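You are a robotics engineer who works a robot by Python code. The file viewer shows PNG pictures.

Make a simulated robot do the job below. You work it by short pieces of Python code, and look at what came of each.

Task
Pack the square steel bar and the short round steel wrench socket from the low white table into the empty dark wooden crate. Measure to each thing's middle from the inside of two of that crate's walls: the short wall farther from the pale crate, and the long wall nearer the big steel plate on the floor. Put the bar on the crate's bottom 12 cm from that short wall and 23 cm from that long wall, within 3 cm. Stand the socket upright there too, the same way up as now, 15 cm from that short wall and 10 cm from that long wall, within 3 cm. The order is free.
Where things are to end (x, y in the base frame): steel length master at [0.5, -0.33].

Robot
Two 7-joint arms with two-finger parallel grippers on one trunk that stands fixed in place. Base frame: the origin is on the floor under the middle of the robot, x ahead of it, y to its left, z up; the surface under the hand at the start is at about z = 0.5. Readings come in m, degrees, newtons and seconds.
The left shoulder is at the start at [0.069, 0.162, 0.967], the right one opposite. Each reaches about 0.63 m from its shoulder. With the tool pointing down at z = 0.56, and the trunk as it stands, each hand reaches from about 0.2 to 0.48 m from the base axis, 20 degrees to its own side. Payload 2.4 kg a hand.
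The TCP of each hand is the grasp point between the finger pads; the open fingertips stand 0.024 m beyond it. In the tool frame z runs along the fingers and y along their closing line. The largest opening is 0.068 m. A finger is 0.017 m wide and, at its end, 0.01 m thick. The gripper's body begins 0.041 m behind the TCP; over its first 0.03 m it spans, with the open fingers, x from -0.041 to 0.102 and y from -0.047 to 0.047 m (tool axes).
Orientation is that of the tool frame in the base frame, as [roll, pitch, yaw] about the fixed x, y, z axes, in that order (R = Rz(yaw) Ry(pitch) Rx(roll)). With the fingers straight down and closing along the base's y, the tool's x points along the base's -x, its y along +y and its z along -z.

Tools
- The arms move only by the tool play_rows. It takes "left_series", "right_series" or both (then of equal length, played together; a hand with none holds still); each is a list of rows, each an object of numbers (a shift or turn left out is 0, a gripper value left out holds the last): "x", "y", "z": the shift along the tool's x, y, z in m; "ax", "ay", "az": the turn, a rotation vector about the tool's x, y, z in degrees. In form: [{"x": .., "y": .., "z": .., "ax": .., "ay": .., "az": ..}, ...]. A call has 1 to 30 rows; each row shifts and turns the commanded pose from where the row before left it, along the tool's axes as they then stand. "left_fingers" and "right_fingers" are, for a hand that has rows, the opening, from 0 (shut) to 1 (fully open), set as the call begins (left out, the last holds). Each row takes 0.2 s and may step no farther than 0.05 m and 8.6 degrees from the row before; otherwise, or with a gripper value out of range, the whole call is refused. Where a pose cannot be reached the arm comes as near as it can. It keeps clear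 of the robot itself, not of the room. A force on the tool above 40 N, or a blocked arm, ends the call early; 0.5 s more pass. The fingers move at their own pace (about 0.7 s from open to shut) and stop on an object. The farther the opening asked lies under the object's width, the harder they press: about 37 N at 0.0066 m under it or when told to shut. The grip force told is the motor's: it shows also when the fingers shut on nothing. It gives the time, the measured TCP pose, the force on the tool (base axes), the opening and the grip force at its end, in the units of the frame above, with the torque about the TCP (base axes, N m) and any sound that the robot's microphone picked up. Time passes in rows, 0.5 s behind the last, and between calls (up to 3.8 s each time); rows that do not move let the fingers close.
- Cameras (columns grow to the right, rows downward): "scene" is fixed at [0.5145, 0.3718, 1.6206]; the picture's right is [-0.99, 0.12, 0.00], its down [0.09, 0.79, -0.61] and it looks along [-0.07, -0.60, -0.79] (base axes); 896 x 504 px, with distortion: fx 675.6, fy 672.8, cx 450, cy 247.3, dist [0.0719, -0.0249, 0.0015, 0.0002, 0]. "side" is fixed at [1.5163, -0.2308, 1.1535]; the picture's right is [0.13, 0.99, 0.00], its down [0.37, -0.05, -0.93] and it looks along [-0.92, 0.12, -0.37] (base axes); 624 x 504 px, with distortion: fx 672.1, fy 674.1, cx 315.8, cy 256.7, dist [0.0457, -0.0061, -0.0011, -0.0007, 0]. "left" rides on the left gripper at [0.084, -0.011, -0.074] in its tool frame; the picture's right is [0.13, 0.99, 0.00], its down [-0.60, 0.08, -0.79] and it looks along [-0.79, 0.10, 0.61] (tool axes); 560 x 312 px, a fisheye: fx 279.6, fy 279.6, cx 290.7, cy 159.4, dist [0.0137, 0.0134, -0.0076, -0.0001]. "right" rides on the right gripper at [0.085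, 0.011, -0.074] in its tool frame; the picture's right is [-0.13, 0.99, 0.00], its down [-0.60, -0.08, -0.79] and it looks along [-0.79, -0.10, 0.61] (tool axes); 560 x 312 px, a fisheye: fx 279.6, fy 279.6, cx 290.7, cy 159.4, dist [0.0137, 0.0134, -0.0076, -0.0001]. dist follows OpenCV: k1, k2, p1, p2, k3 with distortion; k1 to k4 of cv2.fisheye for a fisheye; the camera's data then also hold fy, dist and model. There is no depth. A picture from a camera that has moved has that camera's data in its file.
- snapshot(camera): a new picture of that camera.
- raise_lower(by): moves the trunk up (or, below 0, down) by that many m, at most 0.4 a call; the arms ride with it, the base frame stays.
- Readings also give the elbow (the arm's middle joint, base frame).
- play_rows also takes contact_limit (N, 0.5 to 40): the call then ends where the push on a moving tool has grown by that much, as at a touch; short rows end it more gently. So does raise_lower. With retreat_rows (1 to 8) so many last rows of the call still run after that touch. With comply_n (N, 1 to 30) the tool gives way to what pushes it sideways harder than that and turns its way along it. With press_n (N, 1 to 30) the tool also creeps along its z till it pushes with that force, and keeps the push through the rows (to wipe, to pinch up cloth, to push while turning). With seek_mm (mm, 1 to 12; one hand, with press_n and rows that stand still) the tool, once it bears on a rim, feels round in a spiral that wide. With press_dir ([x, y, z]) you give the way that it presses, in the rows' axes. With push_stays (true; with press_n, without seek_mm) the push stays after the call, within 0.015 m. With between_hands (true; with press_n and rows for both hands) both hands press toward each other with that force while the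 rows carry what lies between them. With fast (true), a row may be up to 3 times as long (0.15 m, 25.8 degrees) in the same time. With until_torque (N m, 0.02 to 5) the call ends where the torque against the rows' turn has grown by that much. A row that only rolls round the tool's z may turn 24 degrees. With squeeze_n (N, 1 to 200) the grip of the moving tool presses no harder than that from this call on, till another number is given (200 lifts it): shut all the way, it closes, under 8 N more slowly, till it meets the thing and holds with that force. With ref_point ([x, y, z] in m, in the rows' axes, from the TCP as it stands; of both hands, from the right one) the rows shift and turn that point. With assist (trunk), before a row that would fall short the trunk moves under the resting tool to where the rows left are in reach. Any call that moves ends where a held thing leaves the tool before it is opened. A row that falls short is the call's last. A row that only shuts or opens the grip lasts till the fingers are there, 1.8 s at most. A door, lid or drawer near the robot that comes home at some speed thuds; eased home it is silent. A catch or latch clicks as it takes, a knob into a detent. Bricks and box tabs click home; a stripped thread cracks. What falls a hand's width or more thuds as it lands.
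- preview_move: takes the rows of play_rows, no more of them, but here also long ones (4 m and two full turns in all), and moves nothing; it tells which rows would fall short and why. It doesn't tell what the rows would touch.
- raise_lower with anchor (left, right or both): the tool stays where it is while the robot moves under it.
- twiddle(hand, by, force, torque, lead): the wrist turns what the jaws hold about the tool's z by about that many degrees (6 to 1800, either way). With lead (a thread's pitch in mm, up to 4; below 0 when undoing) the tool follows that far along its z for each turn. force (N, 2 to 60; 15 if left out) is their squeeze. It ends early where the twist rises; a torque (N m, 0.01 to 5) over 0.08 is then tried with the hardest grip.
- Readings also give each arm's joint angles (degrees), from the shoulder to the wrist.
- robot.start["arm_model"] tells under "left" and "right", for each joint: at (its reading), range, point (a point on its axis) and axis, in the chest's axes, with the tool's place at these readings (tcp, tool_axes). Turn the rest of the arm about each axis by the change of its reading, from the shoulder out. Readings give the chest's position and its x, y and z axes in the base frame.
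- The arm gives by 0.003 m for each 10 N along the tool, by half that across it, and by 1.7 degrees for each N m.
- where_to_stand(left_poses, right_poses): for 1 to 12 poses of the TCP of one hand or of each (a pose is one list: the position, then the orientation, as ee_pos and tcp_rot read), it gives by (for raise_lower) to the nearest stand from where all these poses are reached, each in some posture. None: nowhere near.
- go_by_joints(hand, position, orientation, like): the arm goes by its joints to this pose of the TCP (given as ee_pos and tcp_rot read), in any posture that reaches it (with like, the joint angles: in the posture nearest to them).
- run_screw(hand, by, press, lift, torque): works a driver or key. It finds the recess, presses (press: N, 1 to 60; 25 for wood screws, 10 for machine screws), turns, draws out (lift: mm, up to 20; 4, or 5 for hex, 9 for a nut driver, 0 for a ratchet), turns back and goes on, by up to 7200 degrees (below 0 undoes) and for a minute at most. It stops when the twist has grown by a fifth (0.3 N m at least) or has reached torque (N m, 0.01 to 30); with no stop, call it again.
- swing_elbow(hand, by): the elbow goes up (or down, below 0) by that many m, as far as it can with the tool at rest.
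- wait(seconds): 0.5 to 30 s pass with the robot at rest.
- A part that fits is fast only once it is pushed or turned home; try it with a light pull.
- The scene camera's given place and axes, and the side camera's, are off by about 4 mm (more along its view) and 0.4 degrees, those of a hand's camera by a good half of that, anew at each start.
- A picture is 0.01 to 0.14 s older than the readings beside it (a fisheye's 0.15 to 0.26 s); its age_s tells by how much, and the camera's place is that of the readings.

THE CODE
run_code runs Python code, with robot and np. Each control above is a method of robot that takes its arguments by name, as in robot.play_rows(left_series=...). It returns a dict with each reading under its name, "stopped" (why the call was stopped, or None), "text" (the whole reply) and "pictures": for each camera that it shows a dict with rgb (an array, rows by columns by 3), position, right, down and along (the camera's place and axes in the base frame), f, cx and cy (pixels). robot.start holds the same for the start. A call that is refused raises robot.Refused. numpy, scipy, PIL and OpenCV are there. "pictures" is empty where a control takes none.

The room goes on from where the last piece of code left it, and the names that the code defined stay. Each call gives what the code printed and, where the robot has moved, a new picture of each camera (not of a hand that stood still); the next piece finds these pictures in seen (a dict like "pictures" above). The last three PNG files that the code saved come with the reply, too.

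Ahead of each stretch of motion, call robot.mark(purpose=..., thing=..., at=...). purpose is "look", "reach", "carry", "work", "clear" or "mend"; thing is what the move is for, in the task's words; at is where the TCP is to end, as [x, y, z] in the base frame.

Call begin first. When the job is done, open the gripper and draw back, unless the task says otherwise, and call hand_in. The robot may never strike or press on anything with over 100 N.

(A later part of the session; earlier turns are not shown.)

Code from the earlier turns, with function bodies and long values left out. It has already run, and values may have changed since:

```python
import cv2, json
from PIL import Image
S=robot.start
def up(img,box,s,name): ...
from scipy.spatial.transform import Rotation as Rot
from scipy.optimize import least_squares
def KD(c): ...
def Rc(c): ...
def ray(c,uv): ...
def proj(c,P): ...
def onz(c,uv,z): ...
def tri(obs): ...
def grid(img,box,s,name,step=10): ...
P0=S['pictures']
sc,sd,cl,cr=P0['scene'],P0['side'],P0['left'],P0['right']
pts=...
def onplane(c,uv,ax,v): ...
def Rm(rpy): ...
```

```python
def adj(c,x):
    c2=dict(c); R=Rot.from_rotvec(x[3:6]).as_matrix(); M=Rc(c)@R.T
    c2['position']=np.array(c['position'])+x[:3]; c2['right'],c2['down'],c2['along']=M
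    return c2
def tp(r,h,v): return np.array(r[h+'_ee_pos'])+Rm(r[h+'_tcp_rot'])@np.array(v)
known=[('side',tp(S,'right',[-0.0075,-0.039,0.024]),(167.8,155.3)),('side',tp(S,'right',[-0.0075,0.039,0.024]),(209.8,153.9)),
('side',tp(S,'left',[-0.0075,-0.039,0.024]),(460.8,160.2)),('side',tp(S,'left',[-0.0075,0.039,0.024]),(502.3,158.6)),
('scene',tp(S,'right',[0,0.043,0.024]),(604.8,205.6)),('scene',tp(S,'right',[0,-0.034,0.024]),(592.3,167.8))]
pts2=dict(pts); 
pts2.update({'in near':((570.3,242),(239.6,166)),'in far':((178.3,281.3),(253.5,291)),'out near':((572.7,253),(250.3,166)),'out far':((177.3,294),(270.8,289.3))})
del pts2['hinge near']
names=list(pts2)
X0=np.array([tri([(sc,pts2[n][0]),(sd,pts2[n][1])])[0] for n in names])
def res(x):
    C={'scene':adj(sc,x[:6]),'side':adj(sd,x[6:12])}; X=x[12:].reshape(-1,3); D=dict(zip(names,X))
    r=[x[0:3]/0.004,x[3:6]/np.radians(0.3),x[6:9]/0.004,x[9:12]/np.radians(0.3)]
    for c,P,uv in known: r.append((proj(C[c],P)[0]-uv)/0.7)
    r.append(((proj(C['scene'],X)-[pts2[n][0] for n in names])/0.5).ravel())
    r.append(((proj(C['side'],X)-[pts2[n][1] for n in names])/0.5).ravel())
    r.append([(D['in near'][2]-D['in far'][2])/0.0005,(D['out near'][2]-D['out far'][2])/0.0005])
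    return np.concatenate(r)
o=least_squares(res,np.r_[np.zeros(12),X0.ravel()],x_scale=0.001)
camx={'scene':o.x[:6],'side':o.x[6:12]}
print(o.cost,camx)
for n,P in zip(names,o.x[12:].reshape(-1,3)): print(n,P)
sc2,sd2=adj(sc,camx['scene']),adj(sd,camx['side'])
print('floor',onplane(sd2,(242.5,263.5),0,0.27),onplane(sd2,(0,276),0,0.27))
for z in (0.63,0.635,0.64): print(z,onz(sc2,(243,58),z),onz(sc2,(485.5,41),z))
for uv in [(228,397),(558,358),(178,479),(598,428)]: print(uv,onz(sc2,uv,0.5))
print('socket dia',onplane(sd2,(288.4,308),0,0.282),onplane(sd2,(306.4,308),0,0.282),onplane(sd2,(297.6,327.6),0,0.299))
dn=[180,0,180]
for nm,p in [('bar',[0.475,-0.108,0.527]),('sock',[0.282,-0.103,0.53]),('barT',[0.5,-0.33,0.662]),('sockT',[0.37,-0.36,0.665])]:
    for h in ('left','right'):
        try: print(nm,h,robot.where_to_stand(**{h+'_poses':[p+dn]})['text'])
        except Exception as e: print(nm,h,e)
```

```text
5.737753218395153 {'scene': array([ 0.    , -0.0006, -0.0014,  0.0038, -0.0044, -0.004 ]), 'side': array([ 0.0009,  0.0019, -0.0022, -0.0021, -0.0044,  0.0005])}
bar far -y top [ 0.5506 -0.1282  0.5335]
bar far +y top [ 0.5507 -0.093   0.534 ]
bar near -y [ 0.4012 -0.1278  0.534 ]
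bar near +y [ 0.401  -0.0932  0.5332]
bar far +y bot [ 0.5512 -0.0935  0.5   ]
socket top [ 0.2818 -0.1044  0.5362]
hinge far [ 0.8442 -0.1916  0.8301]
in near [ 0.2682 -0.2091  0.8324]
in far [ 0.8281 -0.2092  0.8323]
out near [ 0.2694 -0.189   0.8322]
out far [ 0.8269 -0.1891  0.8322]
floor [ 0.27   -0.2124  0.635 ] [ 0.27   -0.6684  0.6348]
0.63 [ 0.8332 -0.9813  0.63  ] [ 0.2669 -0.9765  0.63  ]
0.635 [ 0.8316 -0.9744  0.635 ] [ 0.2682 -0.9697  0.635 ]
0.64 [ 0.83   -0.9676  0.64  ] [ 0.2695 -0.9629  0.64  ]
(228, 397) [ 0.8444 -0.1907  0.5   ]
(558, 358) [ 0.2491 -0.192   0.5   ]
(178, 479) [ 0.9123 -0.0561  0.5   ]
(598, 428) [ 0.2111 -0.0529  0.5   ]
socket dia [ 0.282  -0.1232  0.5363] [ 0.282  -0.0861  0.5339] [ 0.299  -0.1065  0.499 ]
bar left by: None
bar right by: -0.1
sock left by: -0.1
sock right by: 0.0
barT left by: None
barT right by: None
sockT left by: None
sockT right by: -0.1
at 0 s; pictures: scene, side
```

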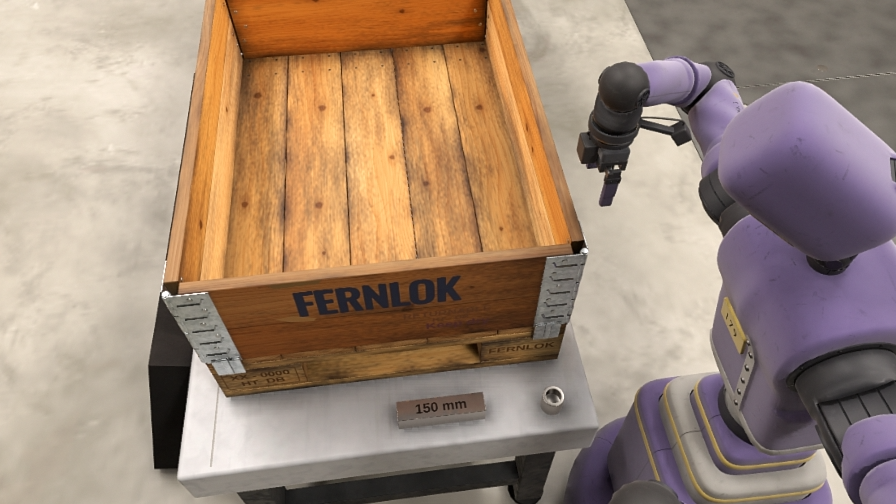

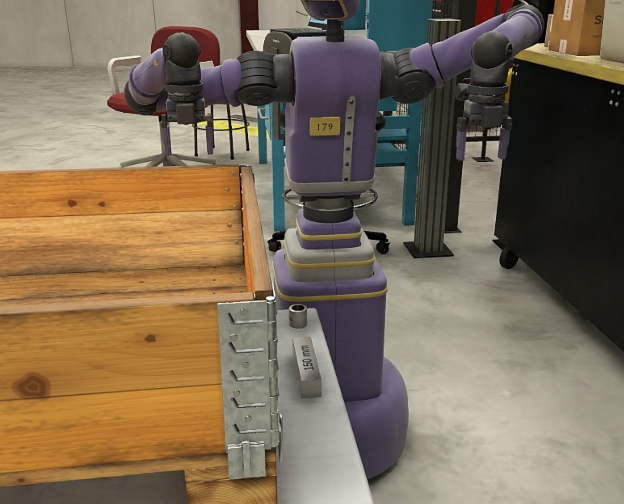

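```python
last=S
def pose(r,h='right'): return np.array(r[h+'_ee_pos'],float),Rm(r[h+'_tcp_rot'])
def row(p0,R0,p1,R1):
    d=R0.T@(np.array(p1)-p0); a=Rot.from_matrix(R0.T@R1).as_rotvec(degrees=True)
    return dict(zip(['x','y','z','ax','ay','az'],map(float,np.r_[d,a])))
RD=Rm([180,0,180])
def ori(yaw=0,pitch=0,roll=0):
    # pitch>0: fingers point forward (+x); roll>0: fingers point to +y
    return Rot.from_euler('z',yaw,degrees=True).as_matrix()@Rot.from_euler('x',roll,degrees=True).as_matrix()@Rot.from_euler('y',-pitch,degrees=True).as_matrix()@RD
p0,R0=pose(S)
for p,R in [([0.37,-0.36,0.665],ori()),([0.5,-0.33,0.662],ori()),([0.5,-0.33,0.662],ori(0,20)),([0.476,-0.11,0.527],ori(0,0)),([0.476,-0.11,0.527],ori(0,20)),([0.9,-0.162,0.8],ori(0,0))]:
    r=robot.preview_move(right_series=[row(p0,R0,p,R)]); print(p,{k:v for k,v in r.items() if k!='pictures'})
print(robot.where_to_stand(right_poses=[[0.37,-0.36,0.665]+dn]))
print([m for m in dir(robot) if not m.startswith('_')])
```

```text
[0.37, -0.36, 0.665] {'stopped': None, 'text': 'every row is in reach', 'every row is in reach': ''}
[0.5, -0.33, 0.662] {'stopped': None, 'text': 'right hand would fall short: row 1 (row 1: joint 1, 2 at its end (1 is at the shoulder); short by 0.057 m and 0.0 degrees; the last pose is in reach with the trunk moved by -0.15 m; with assist the robot looks for a place from which the rows are in reach)', 'right hand would fall short': 'row 1 (row 1: joint 1, 2 at its end (1 is at the shoulder); short by 0.057 m and 0.0 degrees; the last pose is in reach with the trunk moved by -0.15 m; with assist the robot looks for a place from which the rows are in reach)'}
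[0.5, -0.33, 0.662] {'stopped': None, 'text': 'right hand would fall short: row 1 (row 1: joint 1, 2 at its end (1 is at the shoulder); short by 0.022 m and 1.0 degrees; another posture of the arm reaches the last pose; with assist the robot looks for a place from which the rows are in reach)', 'right hand would fall short': 'row 1 (row 1: joint 1, 2 at its end (1 is at the shoulder); short by 0.022 m and 1.0 degrees; another posture of the arm reaches the last pose; with assist the robot looks for a place from which the rows are in reach)'}
[0.476, -0.11, 0.527] {'stopped': None, 'text': 'right hand would fall short: row 1 (row 1: joint 1, 2 at its end (1 is at the shoulder); short by 0.174 m and 0.0 degrees; the last pose is in reach with the trunk moved by -0.1 m; with assist the robot looks for a place from which the rows are in reach)', 'right hand would fall short': 'row 1 (row 1: joint 1, 2 at its end (1 is at the shoulder); short by 0.174 m and 0.0 degrees; the last pose is in reach with the trunk moved by -0.1 m; with assist the robot looks for a place from which the rows are in reach)'}
[0.476, -0.11, 0.527] {'stopped': None, 'text': 'right hand would fall short: row 1 (row 1: joint 1, 2 at its end (1 is at the shoulder); short by 0.163 m and 7.0 degrees; another posture of the arm reaches the last pose; with assist the robot looks for a place from which the rows are in reach)', 'right hand would fall short': 'row 1 (row 1: joint 1, 2 at its end (1 is at the shoulder); short by 0.163 m and 7.0 degrees; another posture of the arm reaches the last pose; with assist the robot looks for a place from which the rows are in reach)'}
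[0.9, -0.162, 0.8] {'stopped': None, 'text': 'right hand would fall short: row 1 (row 1: joint 1, 2 at its end (1 is at the shoulder); short by 0.41 m and 0.0 degrees; no clear posture reaches the last pose from here; with assist the robot looks for a place from which the rows are in reach)', 'right hand would fall short': 'row 1 (row 1: joint 1, 2 at its end (1 is at the shoulder); short by 0.41 m and 0.0 degrees; no clear posture reaches the last pose from here; with assist the robot looks for a place from which the rows are in reach)'}
{'stopped': None, 'text': 'by: -0.1', 'by': -0.1, 'pictures': {}}
['Refused', 'start']
at 0 s; pictures: scene, side
```

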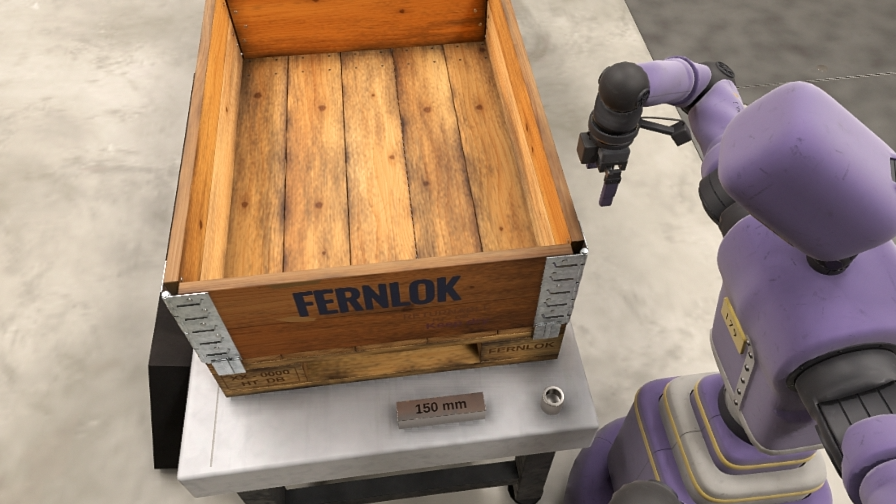

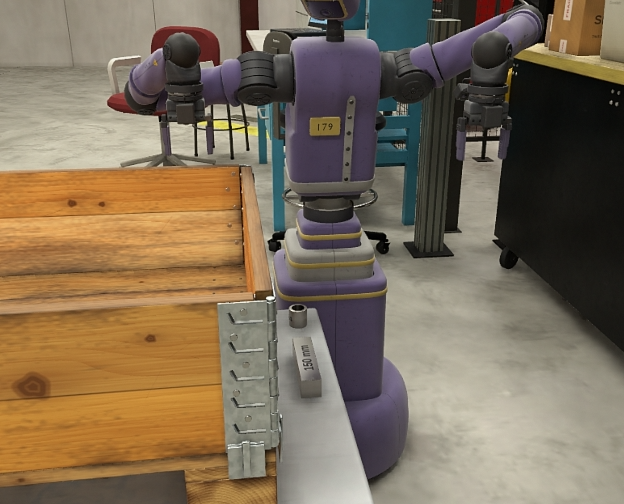

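```python
AM=S['arm_model']['right']; Q0=np.array(AM['at']); LIM=np.array(AM['range']); PT=np.array(AM['point']); AX=np.array(AM['axis']); AX/=np.linalg.norm(AX,axis=1)[:,None]
TCP0=np.array(AM['tcp']); 
def chest(r): return np.array(r['chest position'],float),np.array(r['chest axes'],float).T
CH=chest(S)
TR0=CH[1].T@Rm(S['right_tcp_rot']); print(TR0,np.array(AM['tool_axes']))
u,s_,vt=np.linalg.svd(TR0);TR0=u@vt
def rod(a,t):
    K=np.array([[0,-a[2],a[1]],[a[2],0,-a[0]],[-a[1],a[0],0]]);return np.eye(3)+np.sin(t)*K+(1-np.cos(t))*K@K
def fk(q,ch=None):
    ch=ch or CH
    R=ch[1].copy();t=ch[0].copy();P=[];A=[]
    for i in range(7):
        P.append(R@PT[i]+t);A.append(R@AX[i])
        Ri=rod(AX[i],np.radians(q[i]-Q0[i])); t=t+R@(PT[i]-Ri@PT[i]);R=R@Ri
    return R@TCP0+t,R@TR0,np.array(P),np.array(A)
print(fk(Q0)[0],fk(Q0)[2])
def jac(p,P,A): return np.r_[np.cross(A,p-P).T,A.T]
def swivel(P):
    s,e,w=P[1],P[3],P[5];n=(w-s)/np.linalg.norm(w-s)
    d=np.array([0,0,-1.]);d-=n*(d@n);d/=np.linalg.norm(d);o=np.cross(d,n)  # o: outward(-y)
    v=e-s; return np.degrees(np.arctan2(v@o,v@d))
def ik(p,R,q,ch=None,sw=None,it=80,lim=True):
    q=np.array(q,float)
    for k in range(it):
        pp,RR,P,A=fk(q,ch);e=np.r_[p-pp,0.3*Rot.from_matrix(R@RR.T).as_rotvec()];J=jac(pp,P,A);J[3:]*=0.3
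        if sw is not None:
            s0=swivel(P);g=np.zeros(7)
            for i in range(4):
                q2=q.copy();q2[i]+=0.01;g[i]=((swivel(fk(q2,ch)[2])-s0+180)%360-180)/0.01
            J=np.r_[J,[0.05*g]];e=np.r_[e,0.05*np.radians((sw-s0+180)%360-180)]
        if np.linalg.norm(e)<1e-5:break
        dq=J.T@np.linalg.solve(J@J.T+1e-5*np.eye(len(e)),e);m=np.abs(dq).max()
        if m>0.3:dq*=0.3/m
        q=q+np.degrees(dq)
        if lim:q=np.clip(q,LIM[:,0],LIM[:,1])
    return q,np.linalg.norm(e)
BOX={'near':([0.247,-0.99,0.5],[0.270,-0.187,0.833]),'short':([0.247,-0.211,0.5],[0.85,-0.187,0.833]),'far':([0.828,-0.99,0.5],[0.85,-0.187,0.833]),
'floor':([0.25,-0.99,0.5],[0.85,-0.19,0.635]),'table':([0.21,-1.05,0.42],[0.912,-0.053,0.5])}
def sdf(X,b):
    lo,hi=map(np.array,b);d=np.maximum(lo-X,X-hi);return np.linalg.norm(np.maximum(d,0),axis=1)+np.minimum(d.max(1),0)
tool_s=[([0,s*0.04,z],0.008) for s in(-1,1) for z in (0.016,0,-0.02,-0.04,-0.06)]+[([x,y,-0.065],0.018) for x,y in[(0,0.025),(0,-0.025),(-0.027,0)]]+[([0,0,-0.1],0.038),([0,0,-0.13],0.035),([0.094,0.012,-0.081],0.019),([0.06,0.008,-0.095],0.012)]
bar_s=lambda Rg:[(Rg.T@np.array([x,0,-0.005]),0.024) for x in np.linspace(-0.062,0.062,7)]
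def spheres(q,ch=None,held=[]):
    p,R,P,A=fk(q,ch);X=[];r=[];n=[]
    for t in np.linspace(0,1,9):X.append(P[1]+t*(P[3]-P[1]));r.append(0.048-0.008*t);n.append('upper')
    for t in np.linspace(0,1,10):X.append(P[3]+t*(P[5]-P[3]));r.append(0.043-0.01*t);n.append('fore')
    for v,rr in tool_s:X.append(p+R@np.array(v));r.append(rr);n.append('tool')
    for v,rr in held:X.append(p+R@np.array(v));r.append(rr);n.append('held')
    return np.array(X),np.array(r),n
def clear(q,ch=None,held=[],boxes=('near','short','far')):
    X,r,n=spheres(q,ch,held);best=(9,)
    for b in boxes:
        d=sdf(X,BOX[b])-r;i=d.argmin()
        if d[i]<best[0]:best=(round(float(d[i]),3),n[i],b)
    return best
def scan(p,R,ch=None):
    q=np.array([70,30,-70,50,60,-70,30.])
    out={}
    for seq in (range(90,181,30),range(60,-181,-30)):
        qq=out[90][0] if out else q
        for sw in seq:
            qq,e=ik(np.array(p),R,qq,ch,sw,lim=False);out[sw]=(qq,e)
    for sw in sorted(out):
        qq,e=out[sw];print(' ',sw,np.round(qq),round(e,4),'LIM' if ((qq<LIM[:,0])|(qq>LIM[:,1])).any() else '',clear(qq,ch),np.round(fk(qq,ch)[2][3],3))
print(swivel(fk(Q0)[2]))
for nm,p,R in [('bar',[0.476,-0.11,0.527],ori(0,28)),('barUp',[0.5,-0.11,0.89],ori(0,28)),('barTup',[0.5,-0.33,0.89],ori(0,28)),('barT',[0.5,-0.33,0.662],ori(0,28)),('sock',[0.282,-0.104,0.53],ori()),('sockUp',[0.33,-0.104,0.89],ori()),('sockT',[0.37,-0.36,0.665],ori(-60))]:
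    print(nm);scan(p,R)
```

```text
.] 0.0 LIM (0.02, 'fore', 'short') [ 0.285 -0.128  0.864]
barUp
  -180 [ 156.   -5.  187.   90. -189.  -26.   15.] 0.0 LIM (0.049, 'tool', 'short') [ 0.229 -0.139  1.144]
  -150 [ 154.  -25.  164.   90. -132.  -34.  -26.] 0.0 LIM (0.049, 'tool', 'short') [ 0.222 -0.067  1.125]
  -120 [ 142.  -43.  135.   90. -101.  -54.  -40.] 0.0 LIM (0.049, 'tool', 'short') [ 0.225 -0.014  1.074]
  -90 [115. -51.  93.  90. -80. -76. -40.] 0.0 LIM (0.049, 'tool', 'short') [0.236 0.008 1.003]
  -60 [ 86. -44.  49.  90. -60. -96. -33.] 0.0 LIM (0.049, 'tool', 'short') [ 0.252 -0.009  0.933]
  -30 [  72.  -27.   19.   90.  -36. -113.  -18.] 0.0 LIM (0.049, 'tool', 'short') [ 0.27  -0.06   0.881]
  0 [  69.   -7.   -4.   90.   -5. -120.    5.] 0.0 LIM (0.021, 'fore', 'short') [ 0.284 -0.131  0.862]
  30 [  75.   12.  -27.   90.   28. -116.   29.] 0.0 LIM (0.005, 'fore', 'short') [ 0.291 -0.202  0.881]
  60 [  89.   28.  -54.   90.   54. -101.   47.] 0.0  (0.049, 'tool', 'short') [ 0.289 -0.256  0.933]
  90 [111.  35. -88.  90.  75. -82.  56.] 0.0  (0.049, 'tool', 'short') [ 0.278 -0.277  1.003]
  120 [ 135.   29. -123.   90.   95.  -60.   58.] 0.0  (0.049, 'tool', 'short') [ 0.261 -0.26   1.074]
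  150 [ 150.   14. -150.   90.  122.  -39.   49.] 0.0 LIM (0.049, 'tool', 'short') [ 0.243 -0.209  1.125]
  180 [ 156.   -5. -173.   90.  171.  -26.   15.] 0.0 LIM (0.049, 'tool', 'short') [ 0.229 -0.139  1.144]
barTup
  -180 [ 151.   17.  161.   75. -160.  -37.  -39.] 0.0 LIM (0.082, 'tool', 'short') [ 0.236 -0.242  1.121]
  -150 [ 142.    2.  138.   75. -121.  -49.  -61.] 0.0  (0.082, 'tool', 'short') [ 0.264 -0.189  1.105]
  -120 [127.  -8. 113.  75. -94. -67. -67.] 0.0  (0.082, 'tool', 'short') [ 0.29  -0.153  1.062]
  -90 [110. -11.  86.  75. -71. -86. -64.] 0.0  (0.082, 'tool', 'short') [ 0.307 -0.143  1.003]
  -60 [  93.   -5.   59.   75.  -47. -102.  -55.] 0.0  (0.071, 'fore', 'short') [ 0.309 -0.162  0.944]
  -30 [  80.    7.   34.   75.  -19. -112.  -38.] 0.0  (0.025, 'fore', 'short') [ 0.297 -0.205  0.901]
  0 [  73.   23.   12.   75.   13. -113.  -18.] 0.0  (0.009, 'fore', 'near') [ 0.274 -0.26   0.885]
  30 [  73.   40.  -13.   75.   42. -104.    0.] 0.0  (0.025, 'fore', 'near') [ 0.246 -0.313  0.901]
  60 [ 86.  56. -47.  75.  67. -89.  11.] 0.0  (0.071, 'fore', 'near') [ 0.22  -0.349  0.944]
  90 [119.  61. -99.  75.  90. -71.  15.] 0.0  (0.082, 'tool', 'short') [ 0.203 -0.359  1.003]
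  120 [ 145.   51. -146.   75.  115.  -52.   10.] 0.0  (0.082, 'tool', 'short') [ 0.201 -0.34   1.062]
  150 [ 153.   35. -176.   75.  152.  -38.   -8.] 0.0 LIM (0.082, 'tool', 'short') [ 0.213 -0.297  1.105]
  180 [ 151.   17. -199.   75.  200.  -37.  -39.] 0.0 LIM (0.082, 'tool', 'short') [ 0.236 -0.242  1.121]
barT
  -180 [ 110.   25.  176.   63. -128.  -15.  -73.] 0.0 LIM (0.063, 'fore', 'near') [ 0.287 -0.266  0.973]
  -150 [106.  11. 151.  63. -90. -30. -87.] 0.0 LIM (0.045, 'fore', 'short') [ 0.303 -0.22   0.961]
  -120 [ 96.  -0. 126.  63. -69. -46. -82.] 0.0  (0.017, 'fore', 'short') [ 0.306 -0.183  0.928]
  -90 [ 82.  -6.  99.  63. -49. -60. -72.] 0.0  (-0.013, 'fore', 'short') [ 0.296 -0.163  0.883]
  -60 [ 68.  -5.  72.  63. -30. -70. -58.] 0.0  (-0.042, 'fore', 'short') [ 0.274 -0.167  0.838]
  -30 [ 55.   3.  45.  63.  -9. -76. -43.] 0.0  (-0.046, 'fore', 'near') [ 0.246 -0.193  0.806]
  0 [ 47.  15.  21.  63.  12. -75. -26.] 0.0  (-0.045, 'fore', 'near') [ 0.221 -0.235  0.794]
  30 [ 44.  30.  -5.  62.  33. -69. -11.] 0.0  (-0.047, 'fore', 'near') [ 0.205 -0.28   0.806]
  60 [ 51.  44. -35.  62.  52. -58.   3.] 0.0  (-0.042, 'fore', 'near') [ 0.201 -0.318  0.838]
  90 [ 69.  53. -74.  62.  72. -44.  12.] 0.0  (-0.012, 'fore', 'near') [ 0.212 -0.338  0.883]
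  120 [  93.   51. -120.   62.   95.  -28.   16.] 0.0  (0.022, 'fore', 'near') [ 0.234 -0.334  0.928]
  150 [ 107.   40. -156.   62.  140.  -13.   -5.] 0.0 LIM (0.048, 'fore', 'near') [ 0.261 -0.308  0.961]
  180 [ 110.   25. -184.   63.  232.  -15.  -73.] 0.0 LIM (0.063, 'fore', 'near') [ 0.287 -0.266  0.973]
sock
  -180 [  96.  -15.  179.   96.   -0.  -11. -165.] 0.0 LIM (0.035, 'tool', 'short') [ 0.297 -0.1    0.918]
  -150 [ 91. -36. 155.  96. -51. -24. -91.] 0.0 LIM (0.035, 'tool', 'short') [ 0.262 -0.031  0.905]
  -120 [ 71. -52. 120.  96. -54. -42. -66.] 0.0 LIM (0.035, 'tool', 'short') [0.205 0.012 0.87 ]
  -90 [ 35. -54.  70.  96. -46. -60. -47.] 0.0 LIM (0.035, 'tool', 'short') [0.143 0.016 0.821]
  -60 [ 11. -40.  31.  96. -34. -75. -28.] 0.0 LIM (0.035, 'tool', 'short') [ 0.091 -0.019  0.773]
  -30 [  3. -20.   6.  96. -18. -85.  -7.] 0.0  (0.035, 'tool', 'short') [ 0.064 -0.085  0.738]
  0 [  5.   2. -15.  96.   0. -89.  15.] 0.0  (0.035, 'tool', 'short') [ 0.069 -0.163  0.725]
  30 [ 15.  21. -38.  96.  18. -85.  38.] 0.0  (0.011, 'fore', 'short') [ 0.104 -0.232  0.738]
  60 [ 34.  34. -68.  96.  34. -75.  59.] 0.0  (-0.017, 'fore', 'near') [ 0.161 -0.274  0.773]
  90 [  60.   35. -104.   96.   46.  -60.   78.] 0.0  (-0.041, 'fore', 'near') [ 0.223 -0.278  0.821]
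  120 [  81.   24. -136.   96.   54.  -42.   96.] 0.0  (-0.05, 'fore', 'short') [ 0.275 -0.243  0.87 ]
  150 [  93.    6. -160.   96.   52.  -24.  122.] 0.0 LIM (-0.006, 'fore', 'short') [ 0.302 -0.178  0.905]
  180 [  96.  -15. -181.   96.   -0.  -11.  195.] 0.0 LIM (0.035, 'tool', 'short') [ 0.297 -0.1    0.918]
sockUp
  -180 [ 176.   -3.  192.  118. -180.  -46.   13.] 0.0 LIM (0.051, 'tool', 'short') [ 0.156 -0.143  1.19 ]
  -150 [ 178.  -28.  176.  118. -144.  -54.  -20.] 0.0 LIM (0.051, 'tool', 'short') [ 0.144 -0.052  1.166]
  -120 [ 169.  -52.  153.  118. -121.  -74.  -40.] 0.0 LIM (0.051, 'tool', 'short') [0.15  0.019 1.103]
  -90 [ 130.  -68.  101.  118. -106.  -98.  -51.] 0.0 LIM (0.051, 'tool', 'short') [0.173 0.049 1.016]
  -60 [  78.  -58.   37.  118.  -94. -125.  -56.] 0.0 LIM (0.051, 'tool', 'short') [0.207 0.031 0.929]
  -30 [  64.  -35.   10.  118.  -78. -151.  -54.] 0.0 LIM (0.051, 'tool', 'short') [ 0.243 -0.03   0.865]
  0 [  64.  -10.   -8.  118.    0. -171.   13.] 0.0 LIM (0.027, 'fore', 'near') [ 0.271 -0.117  0.842]
  30 [  70.   14.  -25.  118.   78. -151.   79.] 0.0 LIM (-0.011, 'fore', 'short') [ 0.283 -0.209  0.865]
  60 [  87.   34.  -49.  118.   94. -125.   81.] 0.0 LIM (0.051, 'tool', 'short') [ 0.277 -0.279  0.929]
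  90 [116.  44. -84. 118. 107. -98.  76.] 0.0  (0.051, 'tool', 'short') [ 0.253 -0.309  1.016]
  120 [ 148.   38. -123.  118.  121.  -74.   66.] 0.0  (0.051, 'tool', 'short') [ 0.219 -0.292  1.103]
  150 [ 167.   20. -149.  118.  144.  -54.   46.] 0.0 LIM (0.051, 'tool', 'short') [ 0.184 -0.231  1.166]
  180 [ 176.   -3. -168.  118.  180.  -46.   13.] 0.0 LIM (0.051, 'tool', 'short') [ 0.156 -0.143  1.19 ]
sockT
  -180 [ 123.   31.  168.   81. -180.  -27.   27.] 0.0 LIM (0.043, 'tool', 'short') [ 0.266 -0.292  1.016]
  -150 [ 115.   14.  148.   81. -127.  -36.   -8.] 0.0 LIM (0.043, 'tool', 'short') [ 0.297 -0.234  1.   ]
  -120 [103.   0. 126.  81. -97. -55. -19.] 0.0  (0.043, 'tool', 'short') [ 0.309 -0.185  0.955]
  -90 [ 85.  -7. 101.  81. -76. -75. -18.] 0.0  (0.003, 'fore', 'short') [ 0.299 -0.158  0.894]
  -60 [ 67.  -7.  75.  81. -54. -93.  -9.] 0.0  (-0.041, 'fore', 'short') [ 0.271 -0.16   0.834]
  -30 [  50.    2.   51.   81.  -29. -106.    6.] 0.0  (-0.049, 'fore', 'near') [ 0.231 -0.191  0.789]
  0 [  38.   16.   30.   81.   -0. -112.   27.] 0.0  (-0.042, 'fore', 'near') [ 0.19  -0.242  0.773]
  30 [  31.   34.    9.   81.   29. -106.   47.] 0.0  (-0.044, 'fore', 'near') [ 0.159 -0.299  0.789]
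  60 [ 33.  53. -16.  81.  54. -93.  62.] 0.0  (-0.038, 'fore', 'near') [ 0.147 -0.348  0.834]
  90 [ 55.  68. -59.  81.  76. -75.  71.] 0.0  (-0.011, 'fore', 'near') [ 0.157 -0.375  0.894]
  120 [ 104.   66. -128.   81.   97.  -55.   72.] 0.0  (0.018, 'fore', 'near') [ 0.185 -0.373  0.955]
  150 [ 123.   50. -168.   81.  127.  -36.   62.] 0.0 LIM (0.038, 'fore', 'near') [ 0.225 -0.342  1.   ]
  180 [ 123.   31. -192.   81.  180.  -27.   27.] 0.0 LIM (0.043, 'tool', 'short') [ 0.266 -0.292  1.016]
at 0 s; pictures: none, as the robot has not moved
```

```python
print(fk(Q0)[0],swivel(fk(Q0)[2]))
for nm,p,R in [('bar28',[0.476,-0.11,0.527],ori(0,28)),('bar22',[0.476,-0.11,0.527],ori(0,22))]:
    print(nm);scan(p,R)
for le in (12,16,20,24,28):
  for yaw in (0,-20):
    for sw in (120,135):
        q,e=ik(np.array([0.5,-0.33,0.662]),ori(yaw,le),[93,51,-120,62,95,-28,16],sw=sw,lim=False);print(le,yaw,sw,np.round(q),round(e,4),clear(q))
```

```text
[ 0.2036 -0.304   0.8684] 67.6992199159084
bar28
  -180 [  83.   -9.  177.   47.   46.   -6. -218.] 0.0 LIM (0.02, 'fore', 'short') [ 0.285 -0.128  0.864]
  -150 [ 79. -20. 148.  47. -55.  -8. -89.] 0.0 LIM (0.029, 'tool', 'short') [ 0.274 -0.095  0.857]
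  -120 [ 70. -27. 117.  47. -57. -19. -59.] 0.0 LIM (0.029, 'tool', 'short') [ 0.254 -0.073  0.839]
  -90 [ 57. -29.  83.  47. -47. -29. -40.] 0.0 LIM (0.029, 'tool', 'short') [ 0.23  -0.068  0.813]
  -60 [ 45. -25.  50.  47. -35. -37. -23.] 0.0 LIM (0.029, 'tool', 'short') [ 0.209 -0.08   0.788]
  -30 [ 38. -15.  20.  47. -21. -43.  -5.] 0.0  (0.029, 'tool', 'short') [ 0.197 -0.108  0.769]
  0 [ 37.  -4.  -8.  47.  -6. -45.  12.] 0.0  (0.011, 'fore', 'near') [ 0.196 -0.142  0.762]
  30 [ 41.   7. -36.  47.   9. -45.  29.] 0.0  (-0.015, 'fore', 'short') [ 0.207 -0.175  0.769]
  60 [ 50.  14. -65.  47.  24. -42.  47.] 0.0  (-0.041, 'fore', 'short') [ 0.228 -0.197  0.788]
  90 [ 62.  16. -96.  47.  38. -35.  64.] 0.0  (-0.047, 'fore', 'short') [ 0.251 -0.202  0.813]
  120 [  73.   12. -127.   47.   50.  -26.   82.] 0.0  (-0.037, 'fore', 'short') [ 0.272 -0.19   0.839]
  150 [  80.    3. -155.   47.   59.  -16.  101.] 0.0 LIM (-0.012, 'fore', 'short') [ 0.284 -0.163  0.857]
  180 [  83.   -9. -183.   47.   46.   -6.  142.] 0.0 LIM (0.02, 'fore', 'short') [ 0.285 -0.128  0.864]
bar22
  -180 [  81.   -8.  177.   41. -203.   -8.   31.] 0.0 LIM (0.018, 'fore', 'short') [ 0.283 -0.13   0.86 ]
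  -150 [  78.  -18.  148.   41. -116.  -12.  -29.] 0.0 LIM (0.029, 'tool', 'short') [ 0.275 -0.103  0.854]
  -120 [ 71. -24. 117.  41. -82. -23. -35.] 0.0 LIM (0.029, 'tool', 'short') [ 0.259 -0.085  0.839]
  -90 [ 60. -26.  84.  41. -61. -33. -27.] 0.0 LIM (0.029, 'tool', 'short') [ 0.24  -0.08   0.817]
  -60 [ 50. -22.  52.  41. -42. -42. -16.] 0.0  (0.029, 'tool', 'short') [ 0.224 -0.09   0.796]
  -30 [ 43. -14.  21.  41. -23. -47.  -3.] 0.0  (0.029, 'tool', 'short') [ 0.214 -0.112  0.78 ]
  0 [ 42.  -4.  -7.  41.  -4. -50.  11.] 0.0  (0.009, 'fore', 'near') [ 0.214 -0.141  0.774]
  30 [ 46.   5. -36.  41.  15. -49.  25.] 0.0  (-0.016, 'fore', 'near') [ 0.223 -0.167  0.78 ]
  60 [ 54.  11. -65.  41.  33. -44.  38.] 0.0  (-0.034, 'fore', 'short') [ 0.238 -0.185  0.796]
  90 [ 64.  13. -96.  41.  52. -37.  50.] 0.0  (-0.046, 'fore', 'short') [ 0.257 -0.19   0.817]
  120 [  73.    9. -126.   41.   73.  -28.   60.] 0.0  (-0.034, 'fore', 'short') [ 0.273 -0.18   0.839]
  150 [  80.    2. -155.   41.   99.  -17.   62.] 0.0 LIM (-0.008, 'fore', 'short') [ 0.283 -0.158  0.854]
  180 [  81.   -8. -183.   41.  157.   -8.   31.] 0.0 LIM (0.018, 'fore', 'short') [ 0.283 -0.13   0.86 ]
12 0 120 [  90.   38. -117.   38.  114.  -51.   -5.] 0.0 (0.033, 'fore', 'near')
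12 0 135 [  95.   36. -134.   38.  130.  -47.   -8.] 0.0 (0.042, 'fore', 'near')
12 -20 120 [  91.   38. -118.   41.  107.  -51.   22.] 0.0 (0.035, 'fore', 'near')
12 -20 135 [  96.   35. -135.   41.  123.  -46.   19.] 0.0 (0.046, 'fore', 'near')
16 0 120 [  92.   43. -118.   47.  110.  -44.    0.] 0.0 (0.032, 'fore', 'near')
16 0 135 [  98.   39. -136.   47.  127.  -39.   -4.] 0.0 (0.044, 'fore', 'near')
16 -20 120 [  93.   42. -119.   49.  100.  -45.   30.] 0.0 (0.035, 'fore', 'near')
16 -20 135 [  99.   38. -137.   49.  116.  -39.   27.] 0.0 (0.048, 'fore', 'near')
20 0 120 [  93.   46. -119.   53.  106.  -39.    5.] 0.0 (0.031, 'fore', 'near')
20 0 135 [ 100.   42. -137.   53.  123.  -32.    0.] 0.0 (0.044, 'fore', 'near')
20 -20 120 [  94.   44. -120.   56.   92.  -41.   38.] 0.0 (0.034, 'fore', 'near')
20 -20 135 [ 101.   40. -138.   56.  107.  -34.   36.] 0.0 (0.048, 'fore', 'near')
24 0 120 [  93.   49. -119.   58.  101.  -33.   10.] 0.0 (0.027, 'fore', 'near')
24 0 135 [ 101.   44. -138.   58.  118.  -26.    5.] 0.0 (0.041, 'fore', 'near')
24 -20 120 [  94.   47. -121.   61.   83.  -37.   46.] 0.0 (0.031, 'fore', 'near')
24 -20 135 [ 102.   42. -139.   61.   96.  -29.   46.] 0.0 (0.046, 'fore', 'near')
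28 0 120 [  93.   51. -120.   62.   95.  -28.   16.] 0.0 (0.022, 'fore', 'near')
28 0 135 [ 102.   46. -139.   62.  111.  -20.   11.] 0.0 (0.037, 'fore', 'near')
28 -20 120 [  94.   48. -121.   66.   73.  -35.   56.] 0.0 (0.026, 'fore', 'near')
28 -20 135 [ 103.   43. -140.   66.   83.  -26.   59.] 0.0 (0.042, 'fore', 'near')
at 0 s; pictures: none, as the robot has not moved
```

```python
def jpath(qa,qb,held=[],n=25,show=False,boxes=('near','short','far')):
    best=(9,);L=0;pp=None
    for t in np.linspace(0,1,n):
        q=qa+(qb-qa)*t;c=clear(q,held=held,boxes=boxes);p,R,P,A=fk(q)
        if pp is not None:L+=np.linalg.norm(p-pp)
        pp=p
        if c[0]<best[0]:best=c+(round(t,2),)
        if show:print('  ',round(t,2),np.round(p,3),'z',np.round(R[:,2],2),'el',np.round(P[3],3),round(swivel(P)),c)
    return best,round(L,3)
qb=np.array([43,-14,21,41,-23,-47,-3.])
print(clear(Q0))
for p,le in [([0.45,-0.105,0.60],22),([0.44,-0.09,0.65],22),([0.44,-0.09,0.72],22),([0.44,-0.09,0.8],22),([0.36,-0.07,0.68],22),([0.33,-0.07,0.72],22),([0.40,-0.06,0.75],22),([0.28,-0.09,0.62],0),([0.27,-0.09,0.62],0)]:
    for sw in (-30,0):
        q,e=ik(np.array(p),ori(0,le),qb,sw=sw);print(p,sw,np.round(q),round(e,4),jpath(Q0,q))
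q,e=ik(np.array([0.45,-0.105,0.6]),ori(0,22),qb,sw=-30);jpath(Q0,q,n=11,show=True)
```

```text
(0.04, 'tool', 'near')
[0.45, -0.105, 0.6] -30 [ 30. -22.  14.  80. -21. -72. -10.] 0.0 ((-0.046, 'tool', 'near', np.float64(0.67)), np.float64(0.675))
[0.45, -0.105, 0.6] 0 [ 30.  -3. -10.  80.  -4. -77.  10.] 0.0 ((-0.049, 'tool', 'near', np.float64(0.54)), np.float64(0.594))
[0.44, -0.09, 0.65] -30 [ 29. -23.   9.  93. -24. -84. -10.] 0.0181 ((-0.046, 'fore', 'near', np.float64(0.79)), np.float64(0.621))
[0.44, -0.09, 0.65] 0 [ 30.  -4. -12.  93.  -5. -90.  12.] 0.0 ((-0.048, 'tool', 'near', np.float64(0.54)), np.float64(0.559))
[0.44, -0.09, 0.72] -30 [ 35. -23.   8. 103. -28. -99. -13.] 0.0424 ((-0.047, 'tool', 'short', np.float64(0.88)), np.float64(0.572))
[0.44, -0.09, 0.72] 0 [  36.   -6.  -12.  103.   -5. -106.   11.] 0.0 ((-0.049, 'tool', 'near', np.float64(0.54)), np.float64(0.527))
[0.44, -0.09, 0.8] -30 [  47.  -23.    8.  108.  -35. -114.  -17.] 0.0664 ((-0.048, 'tool', 'near', np.float64(0.58)), np.float64(0.549))
[0.44, -0.09, 0.8] 0 [  48.   -8.  -11.  107.   -6. -115.    9.] 0.0447 ((-0.045, 'tool', 'near', np.float64(0.5)), np.float64(0.527))
[0.36, -0.07, 0.68] -30 [ 10. -23.  -7. 119. -27. -96.  -7.] 0.0236 ((-0.046, 'tool', 'near', np.float64(0.75)), np.float64(0.537))
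[0.36, -0.07, 0.68] 0 [  16.   -2.  -22.  119.   -8. -104.   19.] 0.0 ((-0.049, 'tool', 'near', np.float64(0.67)), np.float64(0.493))
[0.33, -0.07, 0.72] -30 [   8.  -23.  -13.  132.  -31. -106.  -10.] 0.0293 ((-0.036, 'tool', 'short', np.float64(0.79)), np.float64(0.498))
[0.33, -0.07, 0.72] 0 [  16.   -2.  -25.  132.  -10. -115.   19.] 0.0077 ((-0.049, 'tool', 'short', np.float64(0.75)), np.float64(0.461))
[0.4, -0.06, 0.75] -30 [  29.  -23.   -3.  115.  -34. -108.  -11.] 0.0693 ((-0.046, 'tool', 'near', np.float64(0.62)), np.float64(0.539))
[0.4, -0.06, 0.75] 0 [  34.   -8.  -19.  115.   -9. -115.   15.] 0.0114 ((-0.045, 'tool', 'near', np.float64(0.58)), np.float64(0.52))
[0.28, -0.09, 0.62] -30 [   3.  -23.   -2.  117.  -24. -107.   -8.] 0.0 ((-0.028, 'tool', 'near', np.float64(0.83)), np.float64(0.529))
[0.28, -0.09, 0.62] 0 [   7.    1.  -19.  117.   -0. -112.   19.] 0.0 ((-0.041, 'fore', 'near', np.float64(0.79)), np.float64(0.465))
[0.27, -0.09, 0.62] -30 [   0.  -22.   -4.  119.  -23. -107.   -8.] 0.0 ((-0.022, 'tool', 'near', np.float64(0.83)), np.float64(0.521))
[0.27, -0.09, 0.62] 0 [   5.    2.  -20.  119.   -0. -112.   20.] 0.0 ((-0.034, 'fore', 'short', np.float64(0.79)), np.float64(0.459))
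   0.0 [ 0.204 -0.304  0.868] z [-0. -0. -1.] el [ 0.029 -0.397  0.933] 68 (0.04, 'tool', 'near')
   0.1 [ 0.222 -0.342  0.853] z [ 0.17  0.03 -0.99] el [ 0.008 -0.385  0.9  ] 61 (0.007, 'tool', 'near')
   0.2 [ 0.232 -0.38   0.825] z [ 0.29  0.01 -0.96] el [-0.004 -0.367  0.864] 55 (-0.013, 'tool', 'near')
   0.3 [ 0.236 -0.41   0.784] z [ 0.36 -0.02 -0.93] el [-0.005 -0.344  0.826] 48 (-0.018, 'tool', 'near')
   0.4 [ 0.241 -0.423  0.731] z [ 0.37 -0.04 -0.93] el [ 0.004 -0.314  0.791] 42 (-0.018, 'tool', 'near')
   0.5 [ 0.253 -0.413  0.673] z [ 0.36 -0.04 -0.93] el [ 0.022 -0.281  0.762] 34 (-0.019, 'tool', 'near')
   0.6 [ 0.275 -0.38   0.619] z [ 0.32 -0.02 -0.95] el [ 0.048 -0.243  0.74 ] 23 (-0.034, 'tool', 'near')
   0.7 [ 0.309 -0.328  0.579] z [ 0.29  0.01 -0.96] el [ 0.078 -0.203  0.729] 9 (-0.042, 'fore', 'near')
   0.8 [ 0.353 -0.261  0.56 ] z [ 0.27  0.02 -0.96] el [ 0.11  -0.162  0.729] -6 (-0.042, 'fore', 'near')
   0.9 [ 0.402 -0.185  0.566] z [ 0.3   0.02 -0.95] el [ 0.141 -0.12   0.74 ] -21 (-0.038, 'tool', 'short')
   1.0 [ 0.45  -0.105  0.6  ] z [ 0.37  0.   -0.93] el [ 0.166 -0.08   0.761] -30 (0.034, 'tool', 'short')
at 0 s; pictures: none, as the robot has not moved
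```

```python
from scipy.spatial.transform import Slerp
def interp(way,ds=0.03,da=6):
    out=[]
    for (pa,Ra),(pb,Rb) in zip(way[:-1],way[1:]):
        pa=np.array(pa,float);pb=np.array(pb,float);rv=Rot.from_matrix(Rb@Ra.T).as_rotvec()
        n=max(1,int(np.ceil(np.linalg.norm(pb-pa)/ds-1e-6)),int(np.ceil(np.degrees(np.linalg.norm(rv))/da-1e-6)))
        for k in range(1,n+1): out.append((pa+(pb-pa)*k/n,Rot.from_rotvec(rv*k/n).as_matrix()@Ra))
    return out
def rows_of(p,R,poses):
    rs=[]
    for p1,R1 in poses: rs.append(row(p,R,p1,R1));p,R=np.array(p1),R1
    return rs
def ikl(p,R,q,ch=None,it=40,mg=0):
    q=np.array(q,float);lo=LIM[:,0]+mg;hi=LIM[:,1]-mg
    for k in range(it):
        pp,RR,P,A=fk(q,ch);e=np.r_[p-pp,0.3*Rot.from_matrix(R@RR.T).as_rotvec()];J=jac(pp,P,A);J[3:]*=0.3
        if np.linalg.norm(e)<1e-5:break
        free=np.ones(7,bool)
        for _ in range(4):
            Jf=J*free;dq=Jf.T@np.linalg.solve(Jf@Jf.T+1e-4*np.eye(6),e)
            bad=((q<=lo+1e-6)&(dq<0))|((q>=hi-1e-6)&(dq>0))
            if not bad.any():break
            free&=~bad
        m=np.abs(dq).max()
        if m>0.05:dq*=0.05/m
        q=np.clip(q+np.degrees(dq),lo,hi)
    return q,np.linalg.norm(e)
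def sim(q,poses,held=[],ch=None,every=1,show=True):
    best=(9,);em=0
    for i,(p,R) in enumerate(poses):
        q,e=ikl(p,R,q,ch);c=clear(q,ch,held);P=fk(q,ch)[2];em=max(em,e)
        if c[0]<best[0]:best=c+(i+1,)
        if show and (i%every==0 or i==len(poses)-1):print(i+1,np.round(p,3),np.round(q),round(e,3),'sw',round(swivel(P)),np.round(P[3],2),c)
    return q,best,round(em,4)
way=[(p0,R0),([0.23,-0.12,0.80],ori(0,0)),([0.33,-0.07,0.68],ori(0,10)),([0.45,-0.105,0.6],ori(0,22)),([0.476,-0.11,0.527],ori(0,22))]
ps=interp(way);sim(Q0,ps)
print(robot.preview_move(right_series=rows_of(p0,R0,ps))['text'])
ps=interp([(p0,R0),([0.5,-0.33,0.662],ori(0,20))]);sim(Q0,ps)
print(robot.preview_move(right_series=rows_of(p0,R0,ps))['text'])
```

```text
1 [ 0.208 -0.279  0.859] [ -43.   75.   79.  144.  105. -111.   43.] 0.002 sw 72 [ 0.04 -0.4   0.94] (0.03, 'tool', 'near')
2 [ 0.212 -0.252  0.849] [ -35.   82.   67.  144.  104. -107.   49.] 0.016 sw 76 [ 0.07 -0.4   0.95] (0.016, 'tool', 'near')
3 [ 0.216 -0.226  0.839] [-21.  90.  47. 144. 104. -98.  55.] 0.026 sw 85 [ 0.1  -0.4   0.97] (0.004, 'tool', 'short')
4 [ 0.219 -0.199  0.829] [ -9. 110.  25. 144. 107. -77.  60.] 0.032 sw 106 [ 0.12 -0.38  1.04] (-0.007, 'tool', 'near')
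5 [ 0.223 -0.173  0.82 ] [-11. 136.  18. 144. 113. -52.  61.] 0.034 sw 133 [ 0.16 -0.32  1.12] (-0.013, 'tool', 'near')
6 [ 0.226 -0.146  0.81 ] [-18. 147.  24. 144. 113. -43.  70.] 0.031 sw 141 [ 0.19 -0.28  1.13] (-0.005, 'tool', 'near')
7 [ 0.23 -0.12  0.8 ] [-30. 147.  37. 144. 104. -48.  86.] 0.024 sw 134 [ 0.22 -0.28  1.11] (0.024, 'tool', 'near')
8 [ 0.247 -0.112  0.78 ] [-38. 147.  40. 144.  92. -50.  96.] 0.011 sw 130 [ 0.24 -0.28  1.09] (0.03, 'tool', 'short')
9 [ 0.263 -0.103  0.76 ] [-46. 147.  42. 143.  81. -52. 103.] 0.0 sw 127 [ 0.26 -0.28  1.06] (0.036, 'tool', 'short')
10 [ 0.28  -0.095  0.74 ] [-55. 147.  46. 138.  75. -56. 103.] 0.0 sw 122 [ 0.27 -0.28  1.03] (0.044, 'tool', 'short')
11 [ 0.297 -0.087  0.72 ] [-64. 147.  51. 132.  70. -60. 102.] 0.0 sw 117 [ 0.28 -0.28  1.  ] (0.052, 'tool', 'short')
12 [ 0.313 -0.078  0.7  ] [-66. 147.  50. 128.  67. -57. 101.] 0.013 sw 118 [ 0.28 -0.28  1.  ] (0.05, 'tool', 'short')
13 [ 0.33 -0.07  0.68] [-66. 147.  47. 125.  64. -53. 100.] 0.031 sw 120 [ 0.28 -0.28  0.99] (0.039, 'fore', 'short')
14 [ 0.354 -0.077  0.664] [-66. 147.  43. 120.  61. -48.  98.] 0.038 sw 123 [ 0.28 -0.28  0.99] (0.026, 'fore', 'short')
15 [ 0.378 -0.084  0.648] [-66. 147.  40. 116.  59. -44.  97.] 0.047 sw 126 [ 0.28 -0.28  0.99] (0.014, 'fore', 'short')
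16 [ 0.402 -0.091  0.632] [-66. 147.  38. 112.  56. -40.  96.] 0.059 sw 129 [ 0.28 -0.28  0.99] (0.003, 'fore', 'short')
17 [ 0.426 -0.098  0.616] [-66. 147.  35. 108.  54. -35.  97.] 0.072 sw 132 [ 0.28 -0.28  0.99] (-0.01, 'fore', 'short')
18 [ 0.45  -0.105  0.6  ] [-66. 147.  33. 105.  51. -32.  97.] 0.088 sw 135 [ 0.28 -0.28  0.99] (-0.022, 'fore', 'short')
19 [ 0.459 -0.107  0.576] [-66. 147.  31. 104.  49. -29.  99.] 0.109 sw 137 [ 0.28 -0.28  0.99] (-0.032, 'fore', 'short')
20 [ 0.467 -0.108  0.551] [-66. 147.  29. 102.  47. -26. 100.] 0.13 sw 139 [ 0.28 -0.28  0.99] (-0.039, 'fore', 'short')
21 [ 0.476 -0.11   0.527] [-66. 147.  27. 101.  46. -24. 101.] 0.152 sw 141 [ 0.28 -0.28  0.99] (-0.043, 'fore', 'short')
right hand would fall short: row 2, 3, 4, 5, 6, 7, 19, 20, 21 (row 2: joint 4 at its end (1 is at the shoulder); short by 0.03 m and 0.0 degrees; another posture of the arm reaches the last pose; with assist the robot looks for a place from which the rows are in reach)
1 [ 0.228 -0.307  0.852] [ -45.   74.   78.  137.   98. -109.   33.] 0.0 sw 73 [ 0.04 -0.4   0.94] (0.011, 'tool', 'near')
2 [ 0.25  -0.309  0.837] [ -47.   77.   73.  134.   93. -102.   32.] 0.0 sw 77 [ 0.05 -0.4   0.94] (-0.012, 'tool', 'near')
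3 [ 0.273 -0.311  0.821] [-49.  80.  69. 130.  89. -95.  31.] 0.0 sw 82 [ 0.06 -0.4   0.95] (-0.005, 'tool', 'near')
4 [ 0.296 -0.313  0.805] [-51.  84.  65. 126.  86. -88.  31.] 0.0 sw 86 [ 0.07 -0.4   0.96] (0.015, 'tool', 'near')
5 [ 0.318 -0.315  0.789] [-54.  89.  62. 121.  84. -81.  30.] 0.0 sw 91 [ 0.09 -0.4   0.96] (0.021, 'tool', 'near')
6 [ 0.341 -0.317  0.773] [-56.  94.  60. 115.  83. -74.  30.] 0.0 sw 96 [ 0.11 -0.4   0.97] (-0.006, 'tool', 'near')
7 [ 0.364 -0.318  0.757] [-59.  99.  58. 109.  83. -67.  29.] 0.0 sw 101 [ 0.13 -0.4   0.97] (-0.028, 'tool', 'near')
8 [ 0.386 -0.32   0.741] [-63. 104.  57. 103.  84. -60.  28.] 0.0 sw 105 [ 0.15 -0.39  0.97] (-0.012, 'tool', 'near')
9 [ 0.409 -0.322  0.725] [-66. 110.  55.  95.  85. -54.  27.] 0.0 sw 110 [ 0.17 -0.38  0.97] (0.01, 'tool', 'near')
10 [ 0.432 -0.324  0.71 ] [-66. 117.  48.  87.  91. -46.  24.] 0.0 sw 117 [ 0.2  -0.37  0.98] (0.031, 'tool', 'near')
11 [ 0.455 -0.326  0.694] [-66. 126.  39.  78. 102. -36.  19.] 0.0 sw 128 [ 0.22 -0.35  0.98] (0.052, 'tool', 'near')
12 [ 0.477 -0.328  0.678] [-66. 140.  21.  67. 136. -25.  -1.] 0.0 sw 150 [ 0.26 -0.31  0.98] (0.066, 'fore', 'near')
13 [ 0.5   -0.33   0.662] [-66. 147.  10.  64. 164. -19. -19.] 0.019 sw 163 [ 0.27 -0.29  0.98] (0.068, 'tool', 'short')
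right hand would fall short: row 13 (row 13: joint 1, 2, 5 at its end (1 is at the shoulder); short by 0.02 m and 1.0 degrees; another posture of the arm reaches the last pose; with assist the robot looks for a place from which the rows are in reach)
at 0 s; pictures: scene, side
```

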